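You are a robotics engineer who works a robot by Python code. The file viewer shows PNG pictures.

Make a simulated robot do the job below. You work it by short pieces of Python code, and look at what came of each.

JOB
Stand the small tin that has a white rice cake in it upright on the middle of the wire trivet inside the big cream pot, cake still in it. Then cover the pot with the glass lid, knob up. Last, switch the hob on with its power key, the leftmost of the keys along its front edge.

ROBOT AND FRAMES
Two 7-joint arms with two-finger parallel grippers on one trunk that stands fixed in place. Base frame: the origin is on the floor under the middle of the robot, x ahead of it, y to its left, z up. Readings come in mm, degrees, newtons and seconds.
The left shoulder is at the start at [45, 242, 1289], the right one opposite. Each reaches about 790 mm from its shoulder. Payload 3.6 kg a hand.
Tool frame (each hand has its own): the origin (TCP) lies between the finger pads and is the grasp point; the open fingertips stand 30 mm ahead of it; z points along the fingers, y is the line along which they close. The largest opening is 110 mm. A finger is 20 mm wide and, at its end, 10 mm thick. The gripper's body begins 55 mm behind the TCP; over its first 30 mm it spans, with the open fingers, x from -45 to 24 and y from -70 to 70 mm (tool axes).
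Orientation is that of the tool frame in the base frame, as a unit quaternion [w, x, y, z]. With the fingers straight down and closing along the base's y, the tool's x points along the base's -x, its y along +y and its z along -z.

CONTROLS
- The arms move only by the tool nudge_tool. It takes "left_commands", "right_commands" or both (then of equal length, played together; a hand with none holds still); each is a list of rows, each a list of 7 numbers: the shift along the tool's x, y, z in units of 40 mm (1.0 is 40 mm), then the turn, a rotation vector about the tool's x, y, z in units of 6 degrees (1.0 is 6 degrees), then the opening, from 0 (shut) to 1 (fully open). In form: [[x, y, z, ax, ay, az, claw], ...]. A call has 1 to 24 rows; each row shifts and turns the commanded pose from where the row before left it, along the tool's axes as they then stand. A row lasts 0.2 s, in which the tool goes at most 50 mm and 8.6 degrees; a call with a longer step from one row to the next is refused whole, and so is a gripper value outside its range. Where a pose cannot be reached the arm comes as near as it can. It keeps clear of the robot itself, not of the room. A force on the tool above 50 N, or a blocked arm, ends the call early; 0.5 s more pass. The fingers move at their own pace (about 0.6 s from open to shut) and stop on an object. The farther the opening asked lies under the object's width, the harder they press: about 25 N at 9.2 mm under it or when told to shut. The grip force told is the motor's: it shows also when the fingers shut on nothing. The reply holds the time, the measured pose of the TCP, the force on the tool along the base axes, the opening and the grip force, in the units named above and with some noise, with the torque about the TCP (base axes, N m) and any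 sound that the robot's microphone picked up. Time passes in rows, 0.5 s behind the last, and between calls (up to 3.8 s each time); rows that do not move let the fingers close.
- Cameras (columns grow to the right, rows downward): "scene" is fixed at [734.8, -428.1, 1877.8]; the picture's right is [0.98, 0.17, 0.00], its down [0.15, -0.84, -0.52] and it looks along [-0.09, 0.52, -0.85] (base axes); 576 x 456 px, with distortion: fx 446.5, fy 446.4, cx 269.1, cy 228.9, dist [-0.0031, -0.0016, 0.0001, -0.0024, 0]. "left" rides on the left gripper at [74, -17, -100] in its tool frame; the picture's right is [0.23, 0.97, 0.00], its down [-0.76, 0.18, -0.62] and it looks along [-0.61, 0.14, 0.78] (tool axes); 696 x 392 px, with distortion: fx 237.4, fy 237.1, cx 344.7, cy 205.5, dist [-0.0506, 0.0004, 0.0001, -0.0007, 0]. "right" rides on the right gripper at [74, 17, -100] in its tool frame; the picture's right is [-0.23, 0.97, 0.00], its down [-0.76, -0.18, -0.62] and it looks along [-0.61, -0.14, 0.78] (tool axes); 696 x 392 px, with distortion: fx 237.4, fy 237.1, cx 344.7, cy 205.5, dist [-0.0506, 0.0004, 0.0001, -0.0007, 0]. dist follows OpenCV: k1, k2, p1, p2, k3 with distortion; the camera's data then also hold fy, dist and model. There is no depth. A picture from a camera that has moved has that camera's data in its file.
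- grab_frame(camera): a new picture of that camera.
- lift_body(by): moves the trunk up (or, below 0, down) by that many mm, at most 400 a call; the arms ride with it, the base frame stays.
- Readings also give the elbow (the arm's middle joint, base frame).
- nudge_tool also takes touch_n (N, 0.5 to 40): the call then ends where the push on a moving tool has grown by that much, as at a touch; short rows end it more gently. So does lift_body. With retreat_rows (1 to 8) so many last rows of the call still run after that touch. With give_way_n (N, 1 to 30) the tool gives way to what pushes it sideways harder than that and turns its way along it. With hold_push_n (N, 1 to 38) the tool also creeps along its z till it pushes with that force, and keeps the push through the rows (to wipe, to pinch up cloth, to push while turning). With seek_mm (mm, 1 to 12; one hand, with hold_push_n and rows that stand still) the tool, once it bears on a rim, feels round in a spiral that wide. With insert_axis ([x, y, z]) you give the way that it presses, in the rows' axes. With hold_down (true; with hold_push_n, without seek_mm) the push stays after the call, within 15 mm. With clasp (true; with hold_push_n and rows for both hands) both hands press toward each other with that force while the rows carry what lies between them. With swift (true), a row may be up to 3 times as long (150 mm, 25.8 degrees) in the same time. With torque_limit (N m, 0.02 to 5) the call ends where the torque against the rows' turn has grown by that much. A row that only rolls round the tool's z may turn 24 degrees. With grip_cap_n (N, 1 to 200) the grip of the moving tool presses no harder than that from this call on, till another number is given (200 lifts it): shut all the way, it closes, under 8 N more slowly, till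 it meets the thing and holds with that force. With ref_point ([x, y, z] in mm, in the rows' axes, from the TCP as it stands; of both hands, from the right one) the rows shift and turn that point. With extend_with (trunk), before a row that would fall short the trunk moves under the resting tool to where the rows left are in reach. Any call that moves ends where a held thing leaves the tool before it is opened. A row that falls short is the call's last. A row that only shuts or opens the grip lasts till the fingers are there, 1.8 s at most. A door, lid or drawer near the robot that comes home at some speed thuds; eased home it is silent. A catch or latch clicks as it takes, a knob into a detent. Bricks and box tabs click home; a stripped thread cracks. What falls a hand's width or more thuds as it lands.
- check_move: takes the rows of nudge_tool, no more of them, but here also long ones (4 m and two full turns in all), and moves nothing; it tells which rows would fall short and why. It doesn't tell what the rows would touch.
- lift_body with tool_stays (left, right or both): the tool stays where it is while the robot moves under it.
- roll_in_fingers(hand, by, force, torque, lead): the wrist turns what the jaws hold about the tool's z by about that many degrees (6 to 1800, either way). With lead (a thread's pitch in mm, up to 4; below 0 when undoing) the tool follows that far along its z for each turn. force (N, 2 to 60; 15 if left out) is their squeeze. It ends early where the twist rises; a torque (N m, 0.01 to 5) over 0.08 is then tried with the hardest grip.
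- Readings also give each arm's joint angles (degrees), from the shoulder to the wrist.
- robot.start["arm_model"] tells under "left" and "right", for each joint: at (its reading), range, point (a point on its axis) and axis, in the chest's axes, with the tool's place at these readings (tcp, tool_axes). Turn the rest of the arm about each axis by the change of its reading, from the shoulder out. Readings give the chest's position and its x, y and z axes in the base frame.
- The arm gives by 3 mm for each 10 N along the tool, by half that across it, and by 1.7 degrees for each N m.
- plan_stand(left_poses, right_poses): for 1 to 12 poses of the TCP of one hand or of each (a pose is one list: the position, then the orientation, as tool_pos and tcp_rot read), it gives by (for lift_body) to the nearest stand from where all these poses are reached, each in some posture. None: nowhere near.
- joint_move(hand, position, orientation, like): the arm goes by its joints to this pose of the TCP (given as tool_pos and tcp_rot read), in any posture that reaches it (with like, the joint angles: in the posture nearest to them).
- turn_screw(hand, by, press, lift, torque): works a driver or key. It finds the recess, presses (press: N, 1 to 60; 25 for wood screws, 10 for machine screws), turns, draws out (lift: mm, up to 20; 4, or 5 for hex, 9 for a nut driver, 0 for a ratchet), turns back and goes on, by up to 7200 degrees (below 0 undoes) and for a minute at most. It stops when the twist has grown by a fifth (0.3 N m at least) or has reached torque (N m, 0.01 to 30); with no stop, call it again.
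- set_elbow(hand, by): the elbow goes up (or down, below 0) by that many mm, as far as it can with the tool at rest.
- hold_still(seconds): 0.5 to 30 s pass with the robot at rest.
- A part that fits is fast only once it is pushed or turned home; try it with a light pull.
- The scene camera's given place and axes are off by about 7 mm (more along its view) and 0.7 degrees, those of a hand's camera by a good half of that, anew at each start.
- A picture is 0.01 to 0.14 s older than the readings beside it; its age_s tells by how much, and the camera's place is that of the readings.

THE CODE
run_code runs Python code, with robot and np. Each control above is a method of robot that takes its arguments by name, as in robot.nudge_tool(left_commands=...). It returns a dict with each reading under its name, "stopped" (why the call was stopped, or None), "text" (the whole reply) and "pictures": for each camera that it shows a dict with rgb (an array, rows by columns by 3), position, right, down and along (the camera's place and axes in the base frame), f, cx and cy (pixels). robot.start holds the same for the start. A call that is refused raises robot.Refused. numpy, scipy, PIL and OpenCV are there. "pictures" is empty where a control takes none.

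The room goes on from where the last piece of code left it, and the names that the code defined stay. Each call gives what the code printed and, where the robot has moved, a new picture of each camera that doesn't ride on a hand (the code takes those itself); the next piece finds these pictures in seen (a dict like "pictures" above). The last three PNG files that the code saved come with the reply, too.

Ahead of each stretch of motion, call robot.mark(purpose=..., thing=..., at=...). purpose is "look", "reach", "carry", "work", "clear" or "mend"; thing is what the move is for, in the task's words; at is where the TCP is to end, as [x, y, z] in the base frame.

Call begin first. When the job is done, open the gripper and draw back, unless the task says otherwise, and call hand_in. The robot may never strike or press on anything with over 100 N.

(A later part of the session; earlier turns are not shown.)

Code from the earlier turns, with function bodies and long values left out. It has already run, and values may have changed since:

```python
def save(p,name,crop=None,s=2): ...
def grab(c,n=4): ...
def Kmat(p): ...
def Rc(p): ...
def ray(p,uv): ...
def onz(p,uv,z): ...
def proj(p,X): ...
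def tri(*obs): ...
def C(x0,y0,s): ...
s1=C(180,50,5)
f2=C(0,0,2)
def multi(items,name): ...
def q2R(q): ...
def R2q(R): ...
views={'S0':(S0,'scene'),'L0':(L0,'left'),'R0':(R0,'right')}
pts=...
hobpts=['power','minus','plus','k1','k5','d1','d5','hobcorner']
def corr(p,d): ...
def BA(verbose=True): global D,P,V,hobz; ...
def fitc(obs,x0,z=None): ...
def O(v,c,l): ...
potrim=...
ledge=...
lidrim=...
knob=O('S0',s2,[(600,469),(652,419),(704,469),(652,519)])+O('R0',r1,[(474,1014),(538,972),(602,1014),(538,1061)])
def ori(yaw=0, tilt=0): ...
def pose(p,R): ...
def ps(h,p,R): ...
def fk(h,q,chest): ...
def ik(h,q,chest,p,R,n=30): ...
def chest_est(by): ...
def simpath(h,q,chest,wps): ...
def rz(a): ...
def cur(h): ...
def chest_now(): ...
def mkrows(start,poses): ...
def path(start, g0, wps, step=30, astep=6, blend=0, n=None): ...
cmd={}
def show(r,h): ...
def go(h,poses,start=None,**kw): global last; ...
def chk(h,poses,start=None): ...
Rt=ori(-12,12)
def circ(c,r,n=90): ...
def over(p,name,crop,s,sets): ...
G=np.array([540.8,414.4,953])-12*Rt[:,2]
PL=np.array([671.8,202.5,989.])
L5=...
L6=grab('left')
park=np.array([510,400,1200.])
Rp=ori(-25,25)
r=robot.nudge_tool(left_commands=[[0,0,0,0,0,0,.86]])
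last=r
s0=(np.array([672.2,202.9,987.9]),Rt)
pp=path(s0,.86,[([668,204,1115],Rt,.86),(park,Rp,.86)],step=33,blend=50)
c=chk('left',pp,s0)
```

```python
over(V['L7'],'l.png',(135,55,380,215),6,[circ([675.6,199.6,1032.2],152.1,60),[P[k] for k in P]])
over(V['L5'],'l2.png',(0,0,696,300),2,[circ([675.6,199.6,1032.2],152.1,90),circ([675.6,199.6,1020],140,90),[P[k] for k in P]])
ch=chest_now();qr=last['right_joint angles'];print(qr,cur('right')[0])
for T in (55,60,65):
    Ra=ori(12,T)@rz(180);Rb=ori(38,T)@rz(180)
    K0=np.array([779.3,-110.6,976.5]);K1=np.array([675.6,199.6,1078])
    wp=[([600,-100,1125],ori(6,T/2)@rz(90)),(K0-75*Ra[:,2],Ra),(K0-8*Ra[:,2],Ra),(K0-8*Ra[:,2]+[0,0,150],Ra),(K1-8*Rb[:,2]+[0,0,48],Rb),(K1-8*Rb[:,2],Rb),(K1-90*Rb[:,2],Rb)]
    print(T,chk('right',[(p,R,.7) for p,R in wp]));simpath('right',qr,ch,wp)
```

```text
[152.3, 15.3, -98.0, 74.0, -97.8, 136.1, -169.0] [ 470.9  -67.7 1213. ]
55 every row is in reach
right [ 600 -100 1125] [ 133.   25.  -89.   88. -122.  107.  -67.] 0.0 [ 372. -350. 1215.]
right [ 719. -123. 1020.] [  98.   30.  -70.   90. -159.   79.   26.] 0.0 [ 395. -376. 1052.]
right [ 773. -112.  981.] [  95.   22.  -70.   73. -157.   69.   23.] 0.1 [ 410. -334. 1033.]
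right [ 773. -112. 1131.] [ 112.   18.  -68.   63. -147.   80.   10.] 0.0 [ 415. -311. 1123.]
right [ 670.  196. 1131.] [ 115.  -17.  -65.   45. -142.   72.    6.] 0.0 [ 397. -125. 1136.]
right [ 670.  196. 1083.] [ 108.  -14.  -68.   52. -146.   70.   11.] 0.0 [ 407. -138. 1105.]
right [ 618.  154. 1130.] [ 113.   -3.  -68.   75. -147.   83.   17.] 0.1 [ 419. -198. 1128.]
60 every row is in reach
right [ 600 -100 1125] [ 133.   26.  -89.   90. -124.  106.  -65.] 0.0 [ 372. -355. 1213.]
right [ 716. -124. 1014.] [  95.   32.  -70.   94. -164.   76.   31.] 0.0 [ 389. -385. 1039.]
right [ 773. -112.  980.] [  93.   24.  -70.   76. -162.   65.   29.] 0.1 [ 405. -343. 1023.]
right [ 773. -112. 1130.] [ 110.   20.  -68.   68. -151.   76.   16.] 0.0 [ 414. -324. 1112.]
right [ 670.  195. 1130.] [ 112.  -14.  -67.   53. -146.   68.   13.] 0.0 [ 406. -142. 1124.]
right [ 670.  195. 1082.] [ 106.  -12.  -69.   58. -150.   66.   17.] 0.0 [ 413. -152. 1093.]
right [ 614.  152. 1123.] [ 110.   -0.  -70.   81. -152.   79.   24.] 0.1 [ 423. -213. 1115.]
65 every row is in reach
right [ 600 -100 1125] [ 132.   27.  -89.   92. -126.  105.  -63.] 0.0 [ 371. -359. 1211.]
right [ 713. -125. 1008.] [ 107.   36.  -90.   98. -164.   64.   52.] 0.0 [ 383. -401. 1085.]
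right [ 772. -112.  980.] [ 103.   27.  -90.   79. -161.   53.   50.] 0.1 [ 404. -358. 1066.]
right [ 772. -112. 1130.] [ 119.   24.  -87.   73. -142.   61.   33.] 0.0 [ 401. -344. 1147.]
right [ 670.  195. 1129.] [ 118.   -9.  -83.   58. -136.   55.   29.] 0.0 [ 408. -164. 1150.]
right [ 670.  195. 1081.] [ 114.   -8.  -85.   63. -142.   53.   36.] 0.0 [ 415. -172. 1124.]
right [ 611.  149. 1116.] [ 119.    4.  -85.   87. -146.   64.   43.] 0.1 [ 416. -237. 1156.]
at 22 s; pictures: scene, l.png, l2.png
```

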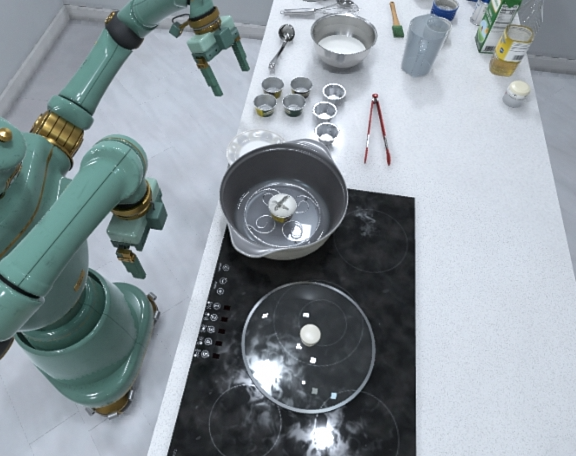

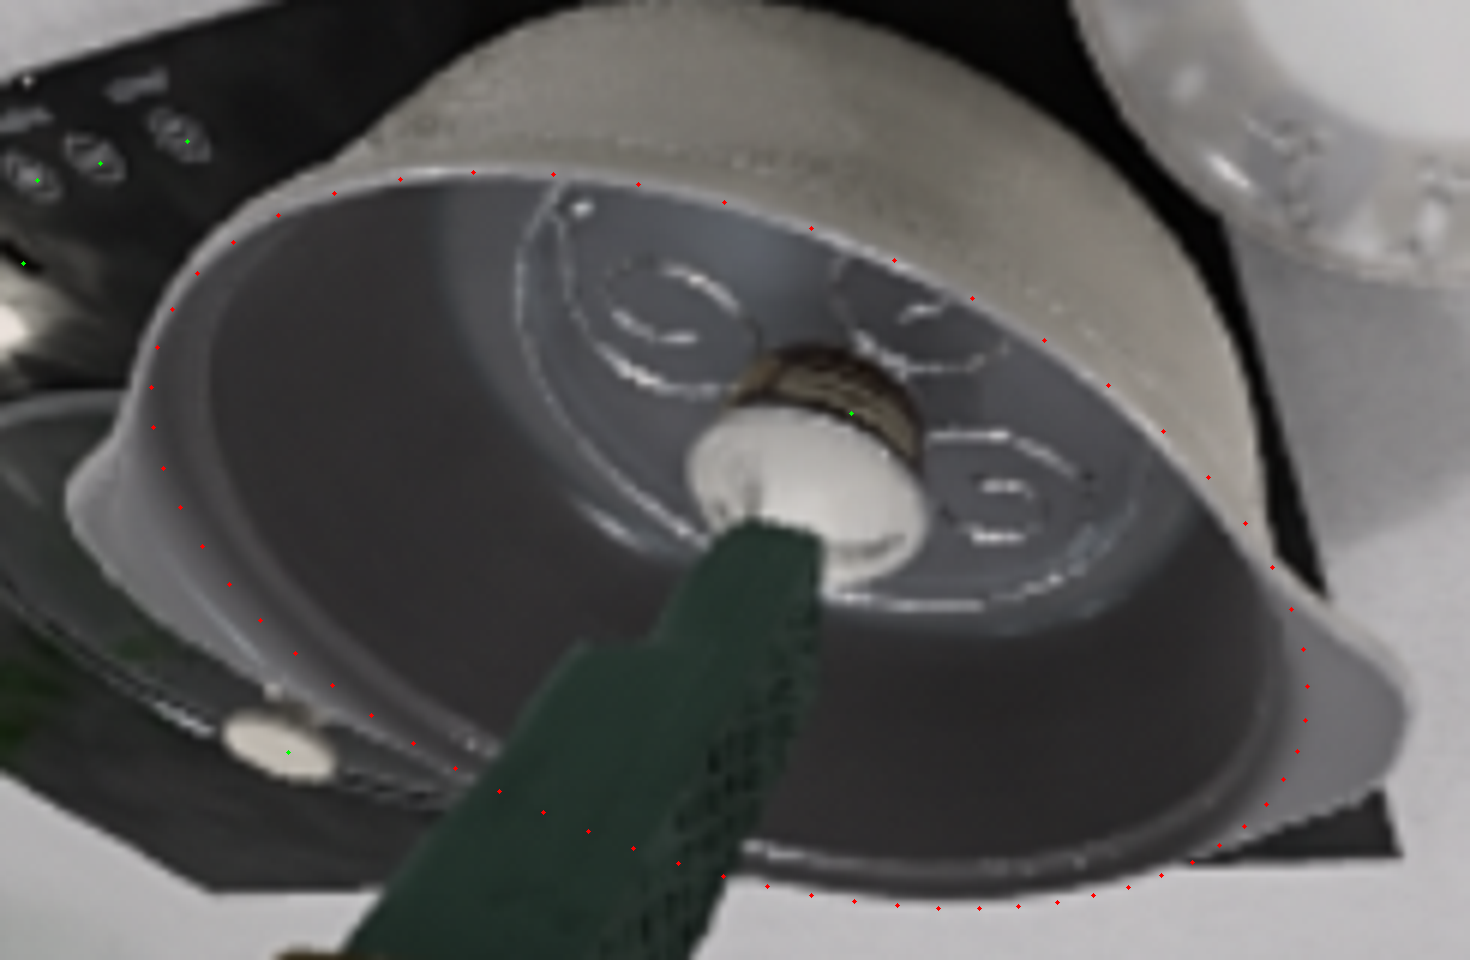

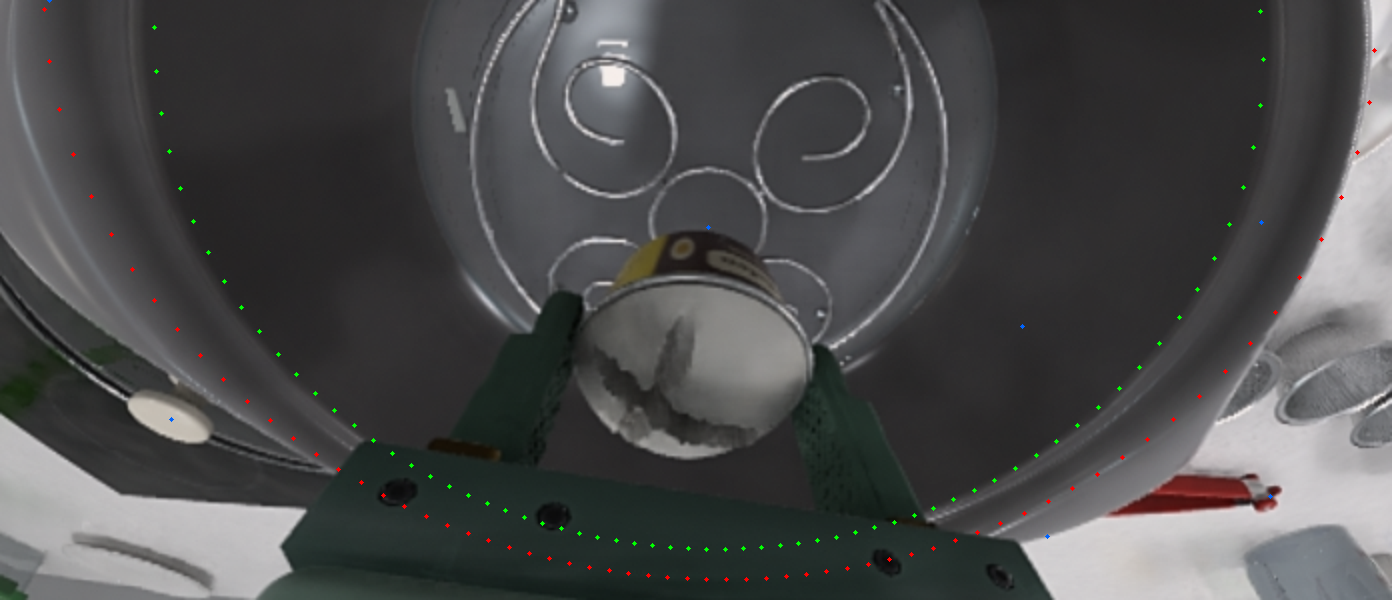

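```python
T=56;Ra=ori(12,T)@rz(180);Rb=ori(38,T)@rz(180)
K0=np.array([779.3,-110.6,976.0]);GK=K0-8*Ra[:,2]
robot.mark(purpose='reach',thing='glass lid',at=GK.tolist())
pp=path(cur('right'),1,[([595,-105,1120],ori(6,T/2)@rz(90),.82),(K0-70*Ra[:,2],Ra,.66)],astep=8.1,blend=30)
c=chk('right',pp);print(c,len(pp))
if c.startswith('every'):
    go('right',pp)
    R1=grab('right');V['R1']=corr(R1,D[2]);TR1=cur('right')
    over(V['R1'],'r.png',(0,0,696,392),2,[circ([779.8,-111.8,922.4],146.7),circ([779.3,-110.6,977],22.2,20),[P[k] for k in P]])
    over(V['R1'],'r2.png',(280,80,400,190),9,[circ([779.3,-110.6,977],22.2,30)])
```

```text
every row is in reach 24
None {'tool_pos': [721.3, -121.1, 1015.2], 'tcp_rot': [-0.047, 0.879, 0.094, 0.465], 'ft_force': [-0.3, 0.2, -0.7], 'moment': [0.0, -0.01, -0.02], 'grip_width': 73.1, 'grasp_force': 0.1, 'joint angles': [100.0, 30.7, -74.3, 89.9, -157.1, 76.2, 29.4], 'elbow': [394.8, -377.2, 1063.3], "right joints allow a turn about the tool's z of": [150.0, -260.0]} [94.2, -0.0, 1081.1]
['time_s: 27.5', "right joints allow a turn about the tool's z of: [150.0, -260.0]"]
at 28 s; pictures: scene, r.png, r2.png
```

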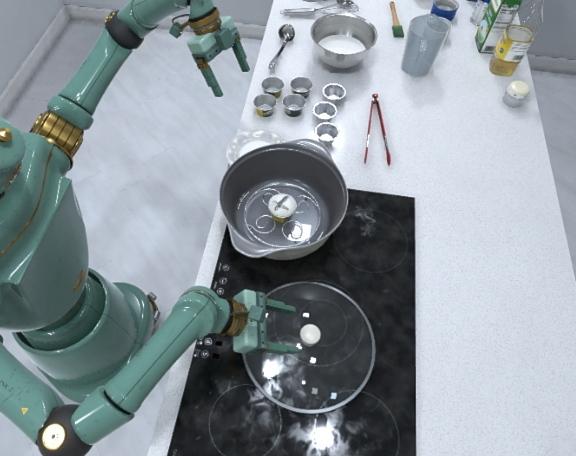

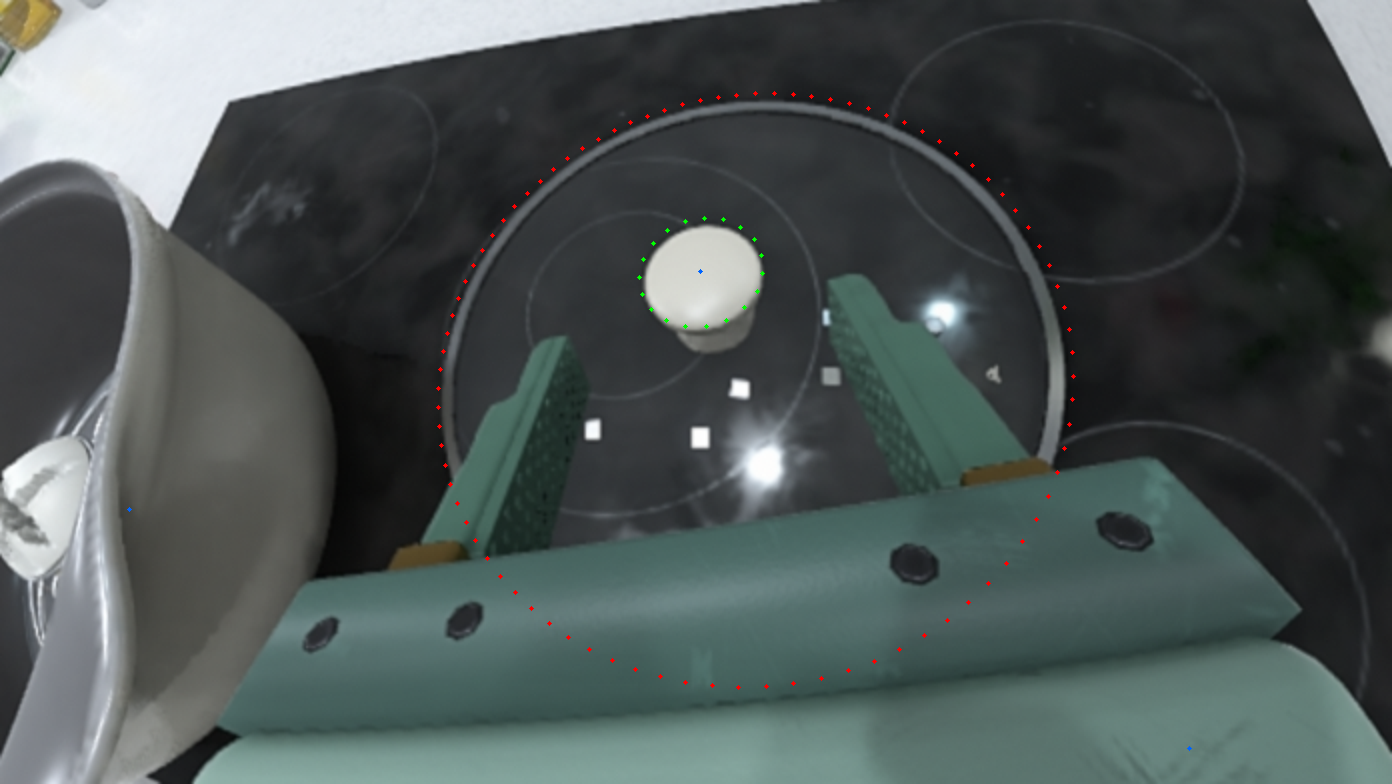

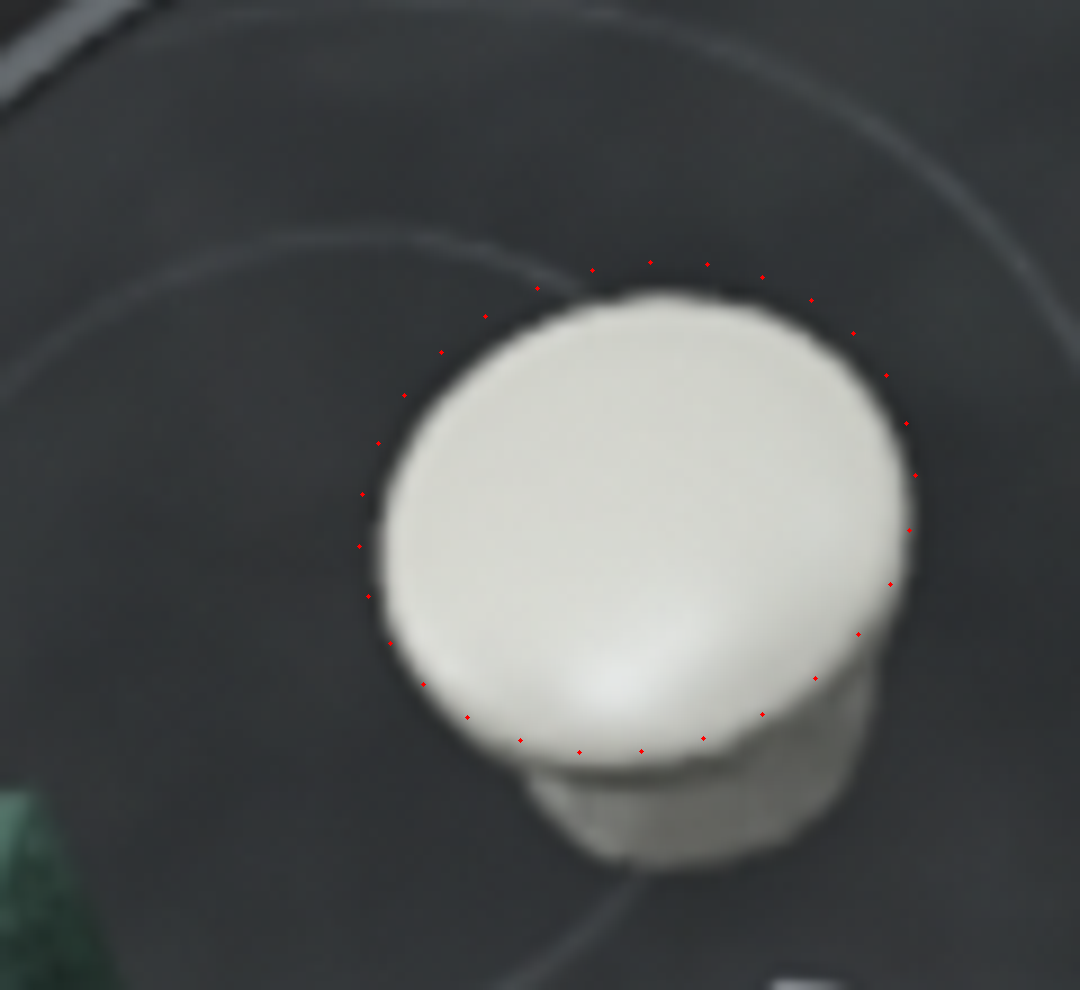

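```python
L8=grab('left');views['L8']=(L8,'left');views['R1']=(R1,'right');views['L5']=(L5,'left')
c4=C(280,80,9)
pts['knob']+=[('R1',c4(647,524)),('L5',f2(172,419))]
pts['tongs']+=[('L5',f2(1275,497))]
pts['hobback']=[('S0',s1(1174,740)),('R1',f2(229,101))];hobpts.append('hobback')
BA()
knob2=O('R1',c4,[(380,550),(430,410),(540,328),(670,294),(800,330),(885,420),(913,520),(870,640),(760,728),(620,767),(500,748),(410,660)])
print(fitc(knob+knob2,[779,-110,975,22]))
lid2=O('R1',f2,[(443,400),(480,255),(590,150),(760,100),(900,125),(1000,202),(1066,370),(1060,450),(450,475)])
print(fitc(lidrim+lid2,[779,-110,925,146]))
pr=[o for i,o in enumerate(potrim) if i not in (5,6)]
print(fitc(pr,[675,200,1032,150]));print(fitc(ledge,[675,200,1020,144]))
over(V['L8'],'l.png',(135,55,380,215),6,[circ(*(lambda x:(x[:3],x[3]))(fitc(pr,[675,200,1032,150])[0]),60),[P[k] for k in P]])
```

```text
cost 29.99478225559795 
 [[ 8.83 -5.33  0.7  -0.03  0.42  0.4 ]
 [ 0.6  -1.89 -6.59  0.11 -0.33  0.11]
 [-2.61  0.29 11.48 -0.24  0.2   0.05]] [  9.6  55.3  30.3   9.6 915.8] 1.5
power [562.2  38.5 915.8] [0.9 0.7 1.5] [0.5, 0.2, 0.6, 0.1, 0.3]
minus [562.    3.7 915.9] [0.9 0.7 1.5] [0.2, 0.2, 0.2, 0.3, 0.3]
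plus [562.  -23.4 915.9] [0.9 0.7 1.5] [0.2, 0.2, 0.5, 0.4]
k1 [562.3 -60.2 915.9] [0.9 0.7 1.5] [0.3, 0.2, 0.5, 0.3]
k5 [ 562.6 -171.5  915.9] [1.  0.9 1.5] [0.3, 0.3, 0.1]
d1 [585.9 -60.  915.8] [1.  0.7 1.5] [0.2, 0.1, 0.5, 0.4]
d5 [ 585.8 -171.8  915.7] [1.1 0.9 1.5] [0.5, 0.3, 0.6]
knob [ 778.9 -111.   975.1] [1.1 0.7 1.5] [0.4, 0.0, 0.2, 0.1, 0.1]
triv [673.7 202.8 938.3] [1.5 1.3 2.3] [0.2, 0.2]
cakeA [557.2 395.5 964.6] [1.2 1.6 1.9] [0.4, 0.1, 0.2]
hobcorner [ 534.9 -434.   915.8] [1.3 1.8 1.5] [0.5, 0.5]
tongs [889.  687.5 927.7] [2.6 3.9 2.6] [0.5, 0.0, 0.2]
cakeB [524.1 389.9 959.2] [1.  0.9 1.5] [0.2, 0.1, 0.6, 0.4]
cakeC [553.4 439.9 960.7] [1.7 1.1 2.1] [0.4, 1.6, 1.0]
et1 [565.5 586.6 940.1] [1.7 2.1 2.1] [0.3, 0.4, 0.4]
et2 [573.2 662.5 942.2] [1.8 2.6 2.2] [0.2, 0.4, 0.3, 0.5]
hobback [1011.6  324.3  915.8] [2.3 2.3 1.5] [0.1, 0.1]
(array([ 778.7, -110.5,  975.8,   21.7]), array([-0.5,  0. ,  0.4, -0.6,  1.1,  1.3,  0.1,  2. , -0.4, -0.2, -0.6,
       -0.3, -0.7, -0.8, -0.1, -0. , -0.5, -0.2,  0.3, -0.4]))
(array([ 779.4, -111.3,  920.9,  146.7]), array([-0.5, -0.1, -0.4, -0.2,  0.5, -2.3, -0.6,  1.3, -0.2, -0.5,  2.6,
        3.1, -0.9, -0.5, -0.1,  1.2, -0.2, -0.8, -0.9,  1.5,  3. , -1.6,
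       -1.1,  2.8, -0.1, -0.7,  0.7, -1.4, -2.1, -1.2,  0. ]))
(array([ 674.7,  198.9, 1031.4,  151.5]), array([-1.1,  0.6,  0.8, -0.5,  0.5,  1.1, -0.2,  0.7, -0.2, -1. ,  0.3,
       -0. , -1.7, -1.3,  0.9,  1.6,  0.5,  0. , -1.3, -0.5,  0.8,  1.7,
        0.4, -0.7, -0.7, -0.1, -0.3]))
(array([ 676. ,  198.9, 1020.7,  145.1]), array([ 0.1,  1.9,  1.1,  0.5,  2.2,  1.1, -1. , -0.1,  0.5, -1.8, -2.5,
       -1.9, -1.1,  1.1, -0.5,  0.2]))
at 28 s; pictures: l.png
```

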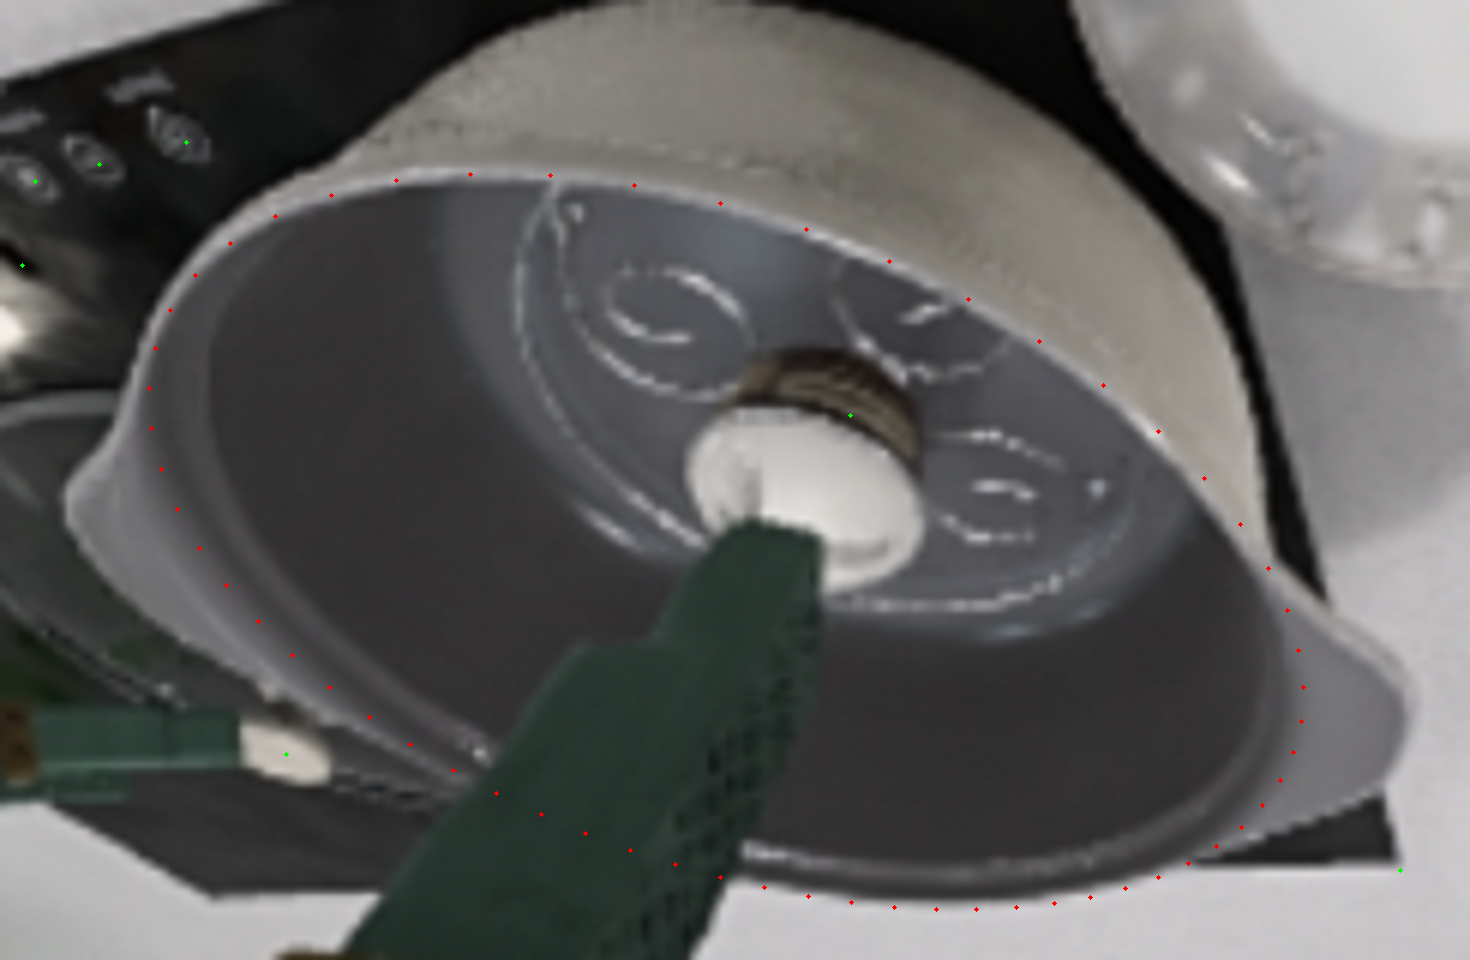

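```python
K0=np.array([778.8,-111.1,974.8]);GK=K0-6*Ra[:,2]
robot.mark(purpose='reach',thing='glass lid',at=GK.tolist())
s0=cmd['right']
r=go('right',path(s0,.66,[(GK,Ra,.62)],step=18),start=s0)
if r['stopped'] is None and np.linalg.norm(r['right_ft_force'])<4:
    r=robot.nudge_tool(right_commands=[[0,0,0,0,0,0,0]],grip_cap_n=200);last=r;show(r,'right')
R2=grab('right');V['R2']=corr(R2,D[2]);TR2=cur('right')
over(V['R2'],'r.png',(0,0,696,392),2,[circ([779.4,-111.3,920.9],146.7),circ([778.8,-111,975],21.7,20),[K0+s*Ra[:,1] for s in (-21.5,21.5)]])
L9=grab('left');save(L9,'l.png',(100,120,240,220),8)
```

```text
None {'tool_pos': [772.1, -111.5, 978.0], 'tcp_rot': [-0.049, 0.877, 0.095, 0.469], 'ft_force': [0.2, -0.3, -0.5], 'moment': [0.01, 0.01, 0.01], 'grip_width': 70.1, 'grasp_force': 0.0, 'joint angles': [96.1, 23.1, -73.4, 74.0, -156.2, 65.8, 26.8], 'elbow': [409.0, -338.9, 1039.3], "right joints allow a turn about the tool's z of": [150.0, -250.0]} [94.2, -0.0, 1081.1]
['time_s: 29.2', "right joints allow a turn about the tool's z of: [150.0, -250.0]"]
None {'tool_pos': [772.0, -111.8, 978.2], 'tcp_rot': [-0.051, 0.878, 0.092, 0.467], 'ft_force': [0.9, -0.3, -0.5], 'mean force': [0.54, -0.02, -0.12], 'moment': [0.02, -0.02, -0.04], 'grip_width': 41.7, 'grasp_force': 25.2, 'joint angles': [96.1, 23.2, -73.1, 74.0, -155.8, 65.8, 26.8], 'elbow': [407.6, -336.8, 1038.3], "right joints allow a turn about the tool's z of": [150.0, -250.0]} [94.4, -0.0, 1081.0]
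['time_s: 30.2', "right joints allow a turn about the tool's z of: [150.0, -250.0]"]
at 30 s; pictures: scene, r.png, l.png
```

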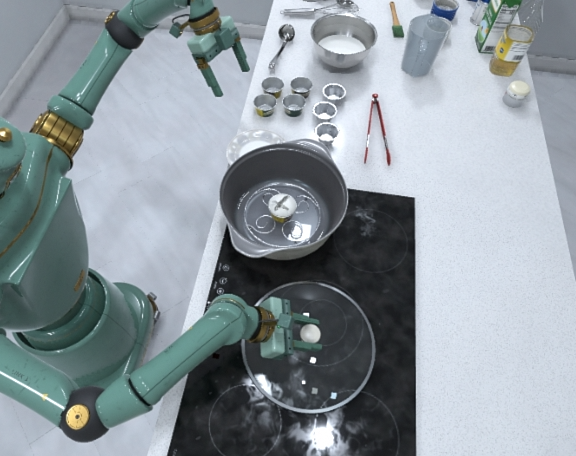

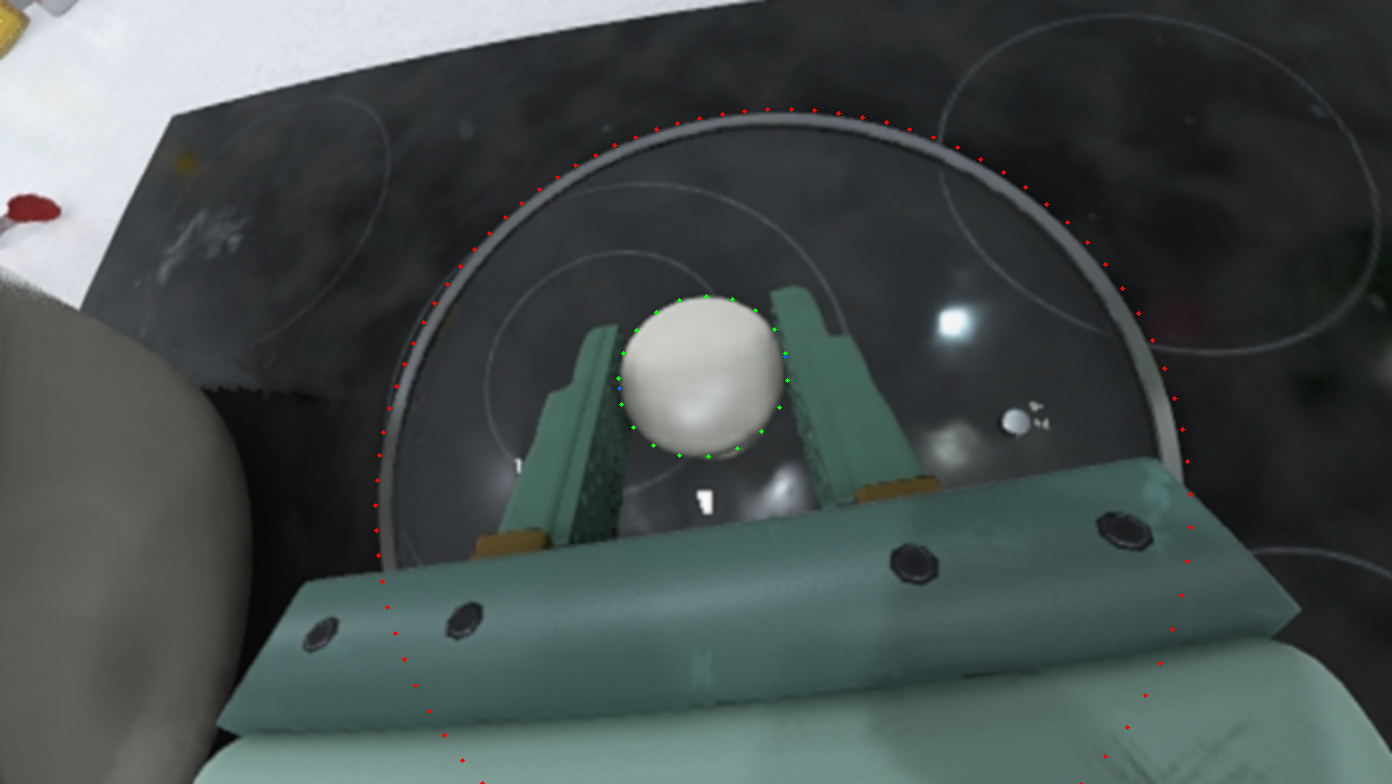

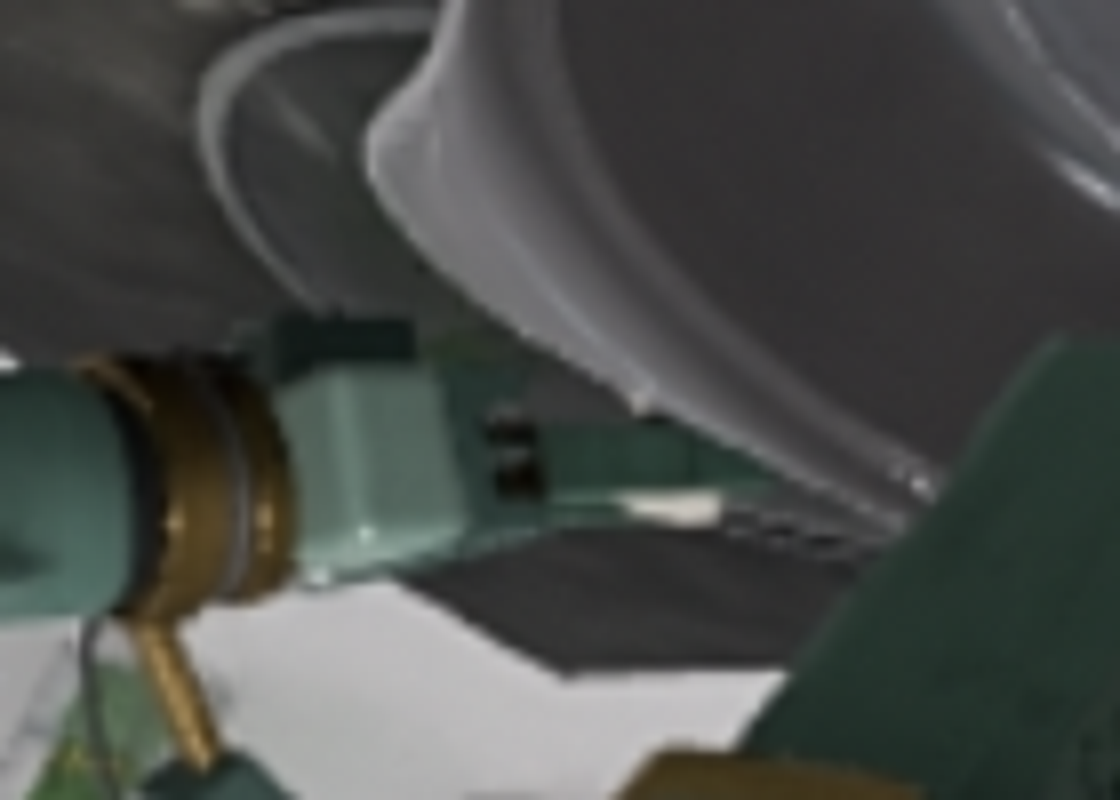

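```python
K1=np.array([675,199,1078.])
robot.mark(purpose='carry',thing='glass lid',at=(K1-6*Rb[:,2]).tolist())
s0=cmd['right']
pp=[(GK+[0,0,z],Ra,0) for z in (4,12,26,45,68,92,115,133,145,150)]
r=go('right',pp,start=s0)
R3=grab('right');V['R3']=corr(R3,D[2]);TR3=cur('right')
def held(X,Tn): return (np.array(X)-TR2[0])@TR2[1]@Tn[1].T+Tn[0]
LID=circ([779.4,-111.3,920.9],146.7);KN=circ([778.8,-111,975],21.7,20)
over(V['R3'],'r.png',(0,0,696,392),2,[held(LID,TR3),held(KN,TR3)])
L9=corr(grab('left'),D[1]);over(L9,'l.png',(60,55,380,280),4,[held(LID,TR3)])
```

```text
None {'tool_pos': [773.6, -111.9, 1128.7], 'tcp_rot': [-0.051, 0.879, 0.092, 0.466], 'ft_force': [0.0, 0.4, -8.5], 'moment': [0.03, 0.08, -0.03], 'grip_width': 41.7, 'grasp_force': 25.3, 'joint angles': [112.6, 19.2, -70.9, 64.6, -144.9, 76.9, 13.1], 'elbow': [413.2, -318.0, 1126.7], "right joints allow a turn about the tool's z of": [170.0, -200.0]} [94.0, -0.2, 1081.1]
['time_s: 33.0', "right joints allow a turn about the tool's z of: [170.0, -200.0]"]
at 33 s; pictures: scene, r.png, l.png
```

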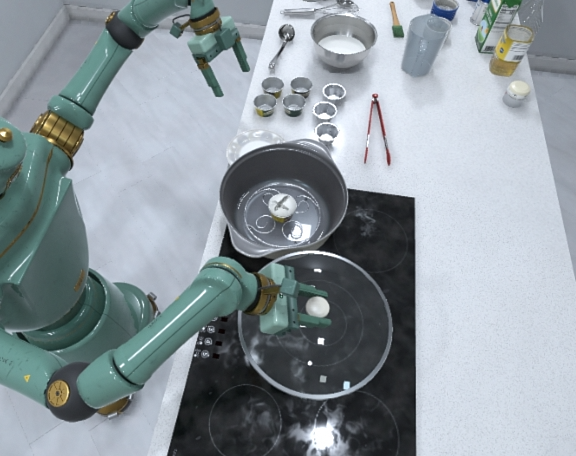

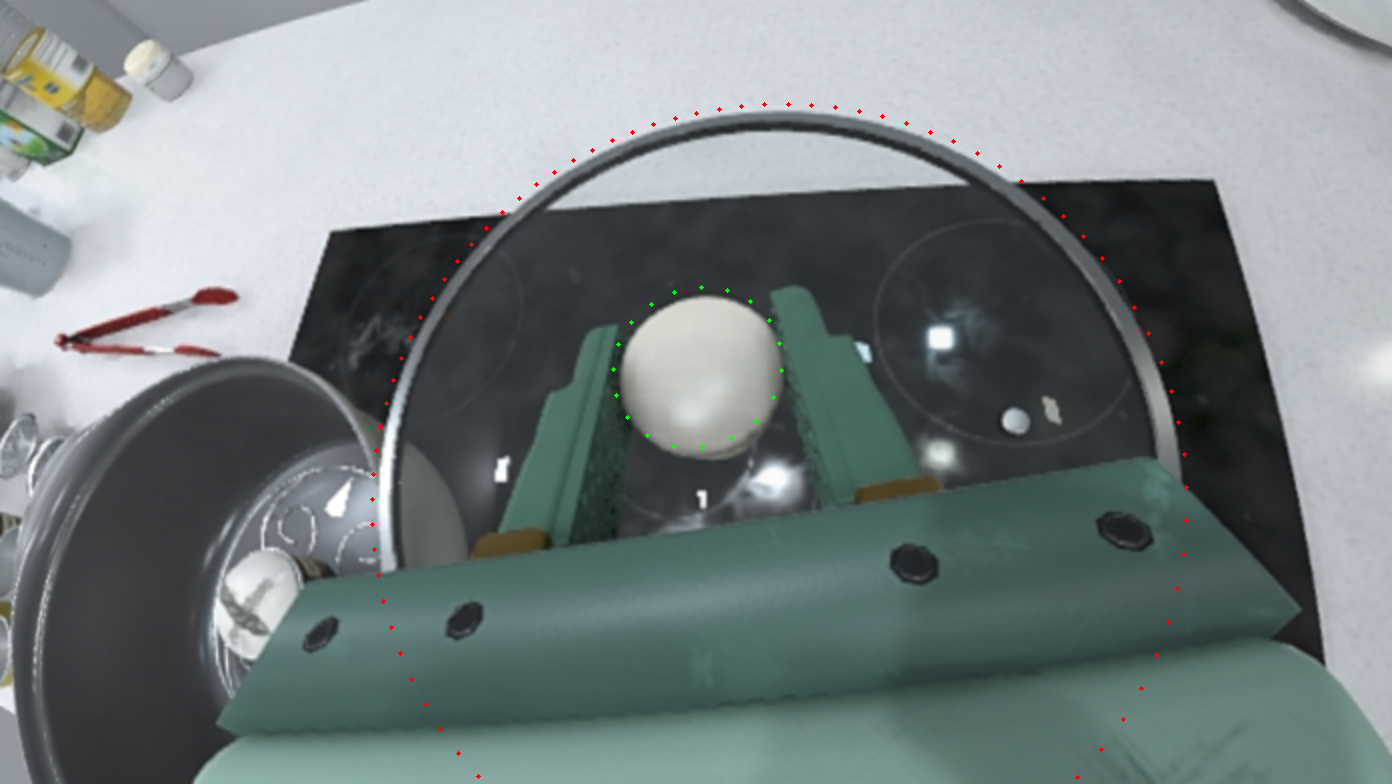

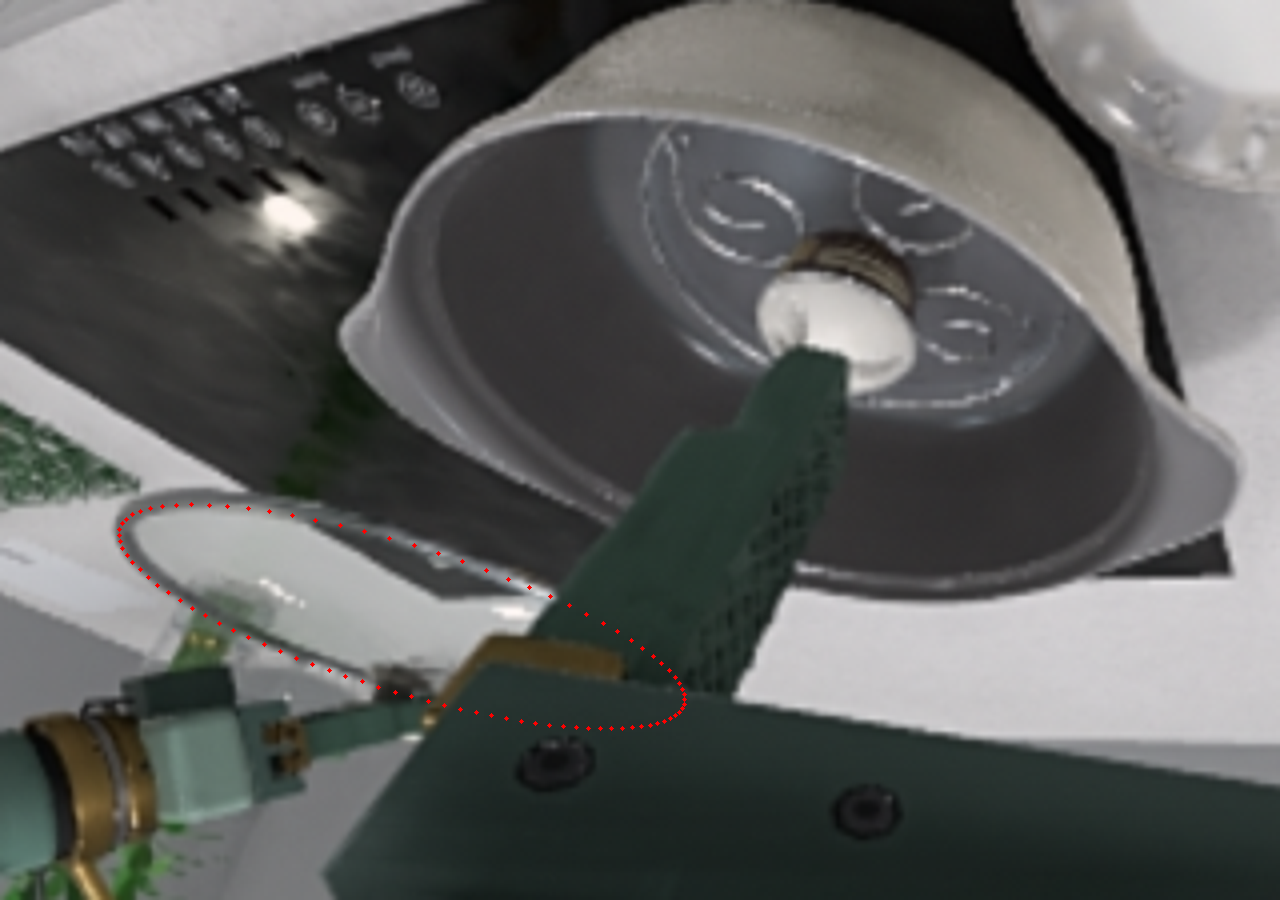

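```python
s0=cmd['right'];B=K1-6*Rb[:,2]
pp=path(s0,0,[([B[0]+5,B[1]-15,1126],Rb,0),([B[0],B[1],1106],Rb,0)],step=24,blend=15)
c=chk('right',pp,s0);print(c,len(pp))
if c.startswith('every'):
    r=go('right',pp,start=s0)
    R4=grab('right');V['R4']=corr(R4,D[2]);TR4=cur('right')
    LC=circ([675,199,920.9+1106-GK[2]],146.7);PR=circ([674.7,198.9,1031.4],151.5)
    over(V['R4'],'r.png',(0,0,696,392),2,[LC,PR])
    L9=corr(grab('left'),D[1]);over(L9,'l.png',(135,55,380,250),5,[LC,PR])
    S9=corr(grab('scene'),D[0]);over(S9,'s.png',(200,110,370,270),7,[LC,PR])
```

```text
every row is in reach 16
None {'tool_pos': [670.0, 197.1, 1106.9], 'tcp_rot': [-0.155, 0.835, 0.288, 0.443], 'ft_force': [0.6, 0.2, -7.5], 'moment': [-0.03, 0.06, 0.0], 'grip_width': 41.7, 'grasp_force': 24.7, 'joint angles': [114.0, -13.7, -73.4, 50.9, -137.4, 66.7, 13.6], 'elbow': [406.1, -141.8, 1129.1], "right joints allow a turn about the tool's z of": [170.0, -190.0]} [95.8, 0.2, 1081.3]
['time_s: 36.7', "right joints allow a turn about the tool's z of: [170.0, -190.0]"]
at 37 s; pictures: scene, r.png, l.png, s.png
```

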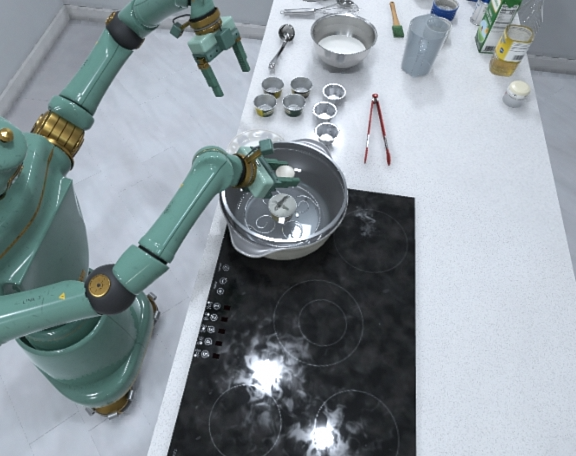

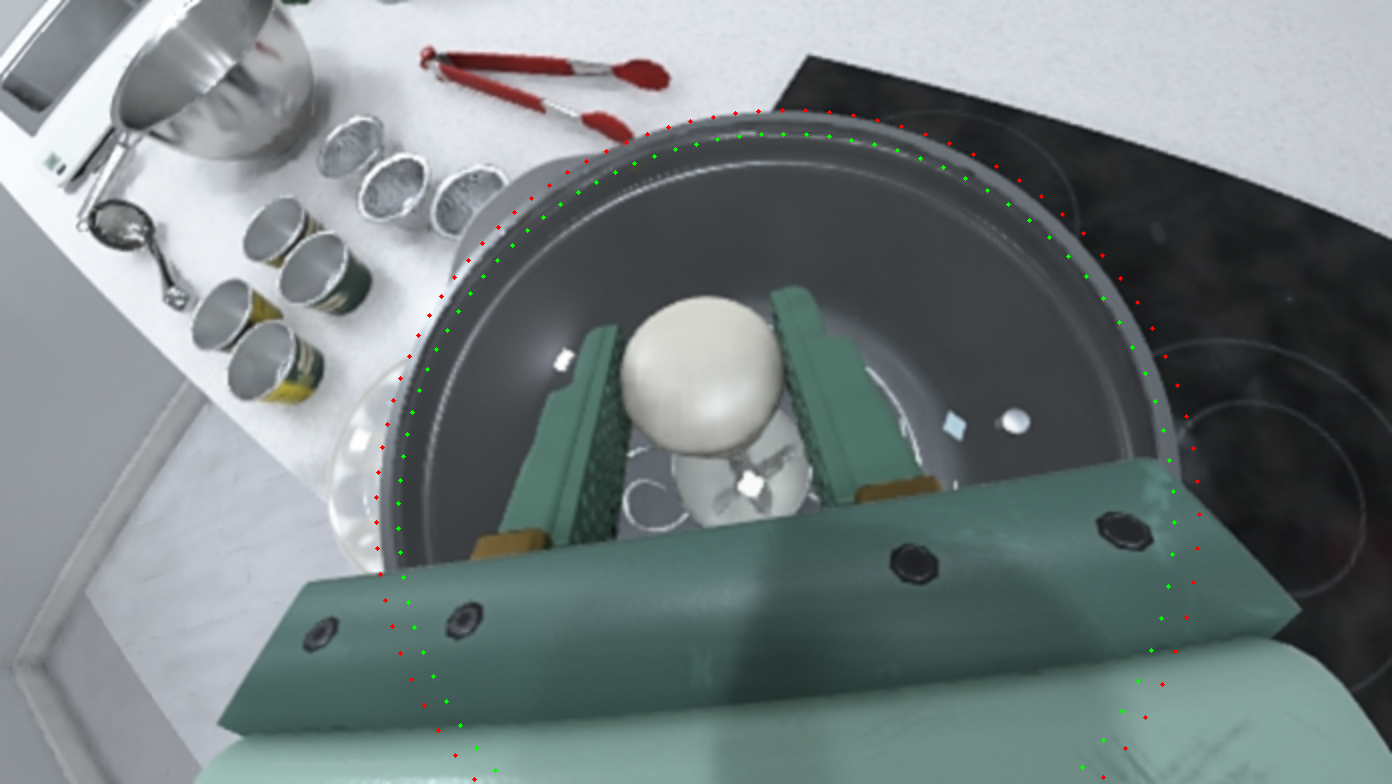

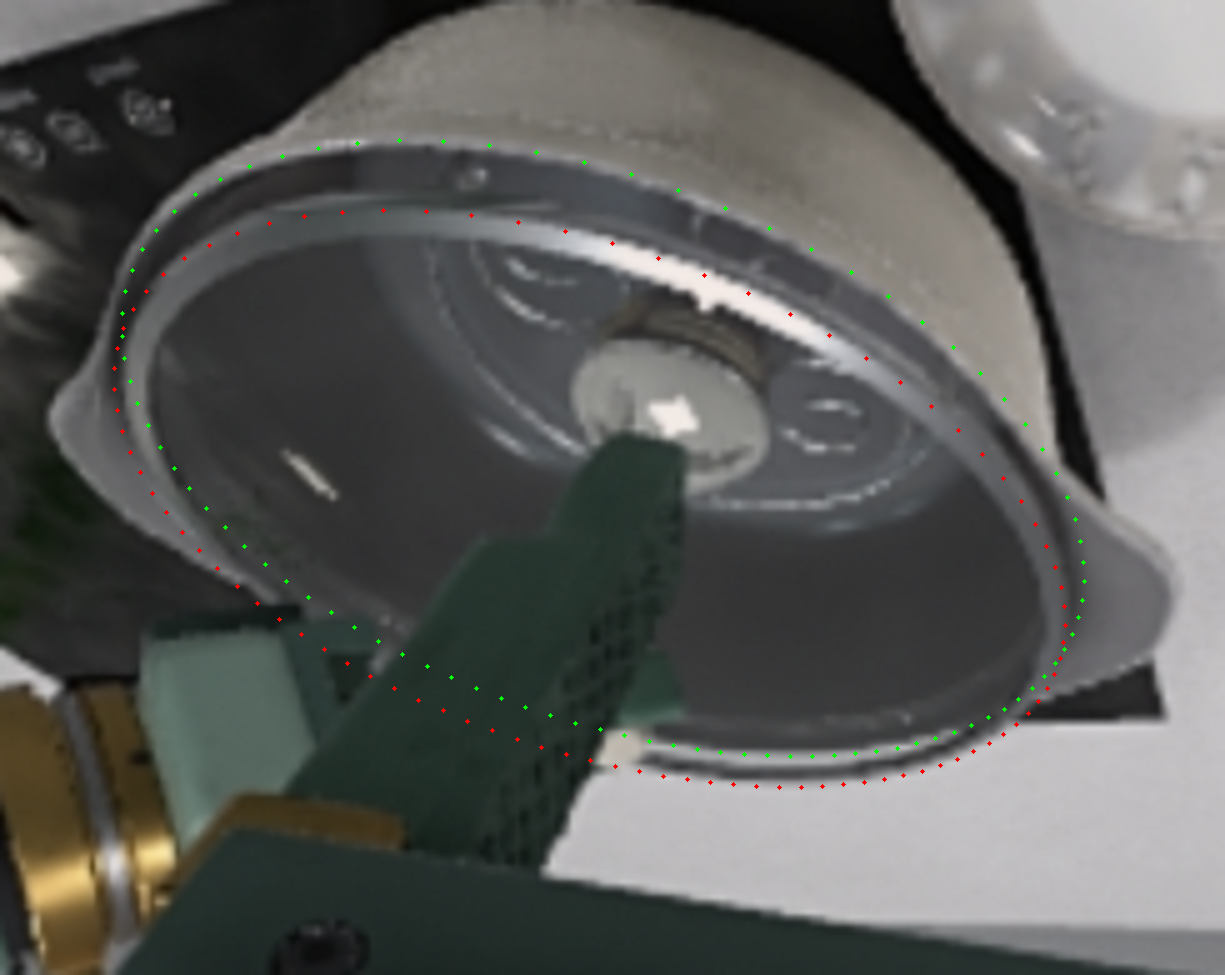

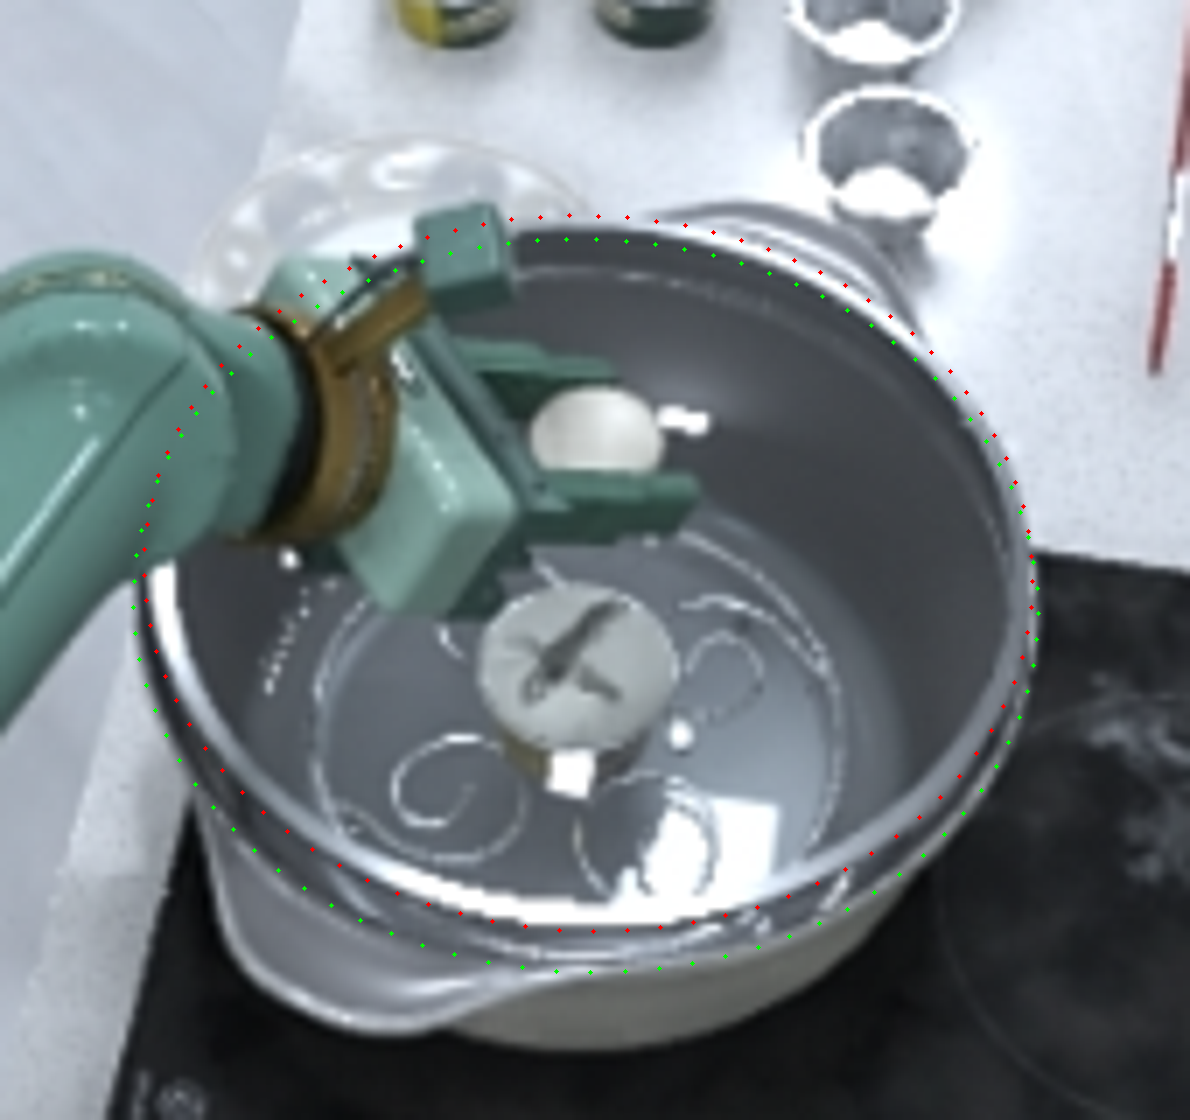

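```python
s0=cmd['right']
pp=[([B[0],B[1]-.4,z],Rb,0) for z in [1102,1098,1094,1091,1088,1085.5,1083,1081,1079,1077,1075,1073,1071,1069]]
r=go('right',pp,start=s0,touch_n=7)
R5=grab('right');V['R5']=corr(R5,D[2]);save(R5,'r.png')
L9=corr(grab('left'),D[1]);save(L9,'l.png',(135,55,380,250),5)
S9=corr(grab('scene'),D[0]);save(S9,'s.png',(200,110,370,270),7)
```

```text
stopped in row 9 (right hand): the force on the tool changed by as much as was asked; the commanded pose now lies on the row's line, as far along as the tool got {'tool_pos': [668.4, 196.3, 1087.3], 'tcp_rot': [-0.155, 0.835, 0.287, 0.444], 'ft_force': [0.4, 0.3, -6.0], 'moment': [-0.11, 0.05, 0.02], 'grip_width': 41.7, 'grasp_force': 25.2, 'joint angles': [111.9, -12.4, -74.6, 54.0, -139.3, 65.8, 16.2], 'elbow': [407.2, -149.8, 1119.5], "right joints allow a turn about the tool's z of": [170.0, -200.0]} [95.7, 0.2, 1081.2]
['time_s: 38.9', "right joints allow a turn about the tool's z of: [170.0, -200.0]", "stopped in row 9 (right hand): the force on the tool changed by as much as was asked; the commanded pose now lies on the row's line, as far along as the tool got"]
at 39 s; pictures: scene, r.png, l.png, s.png
```

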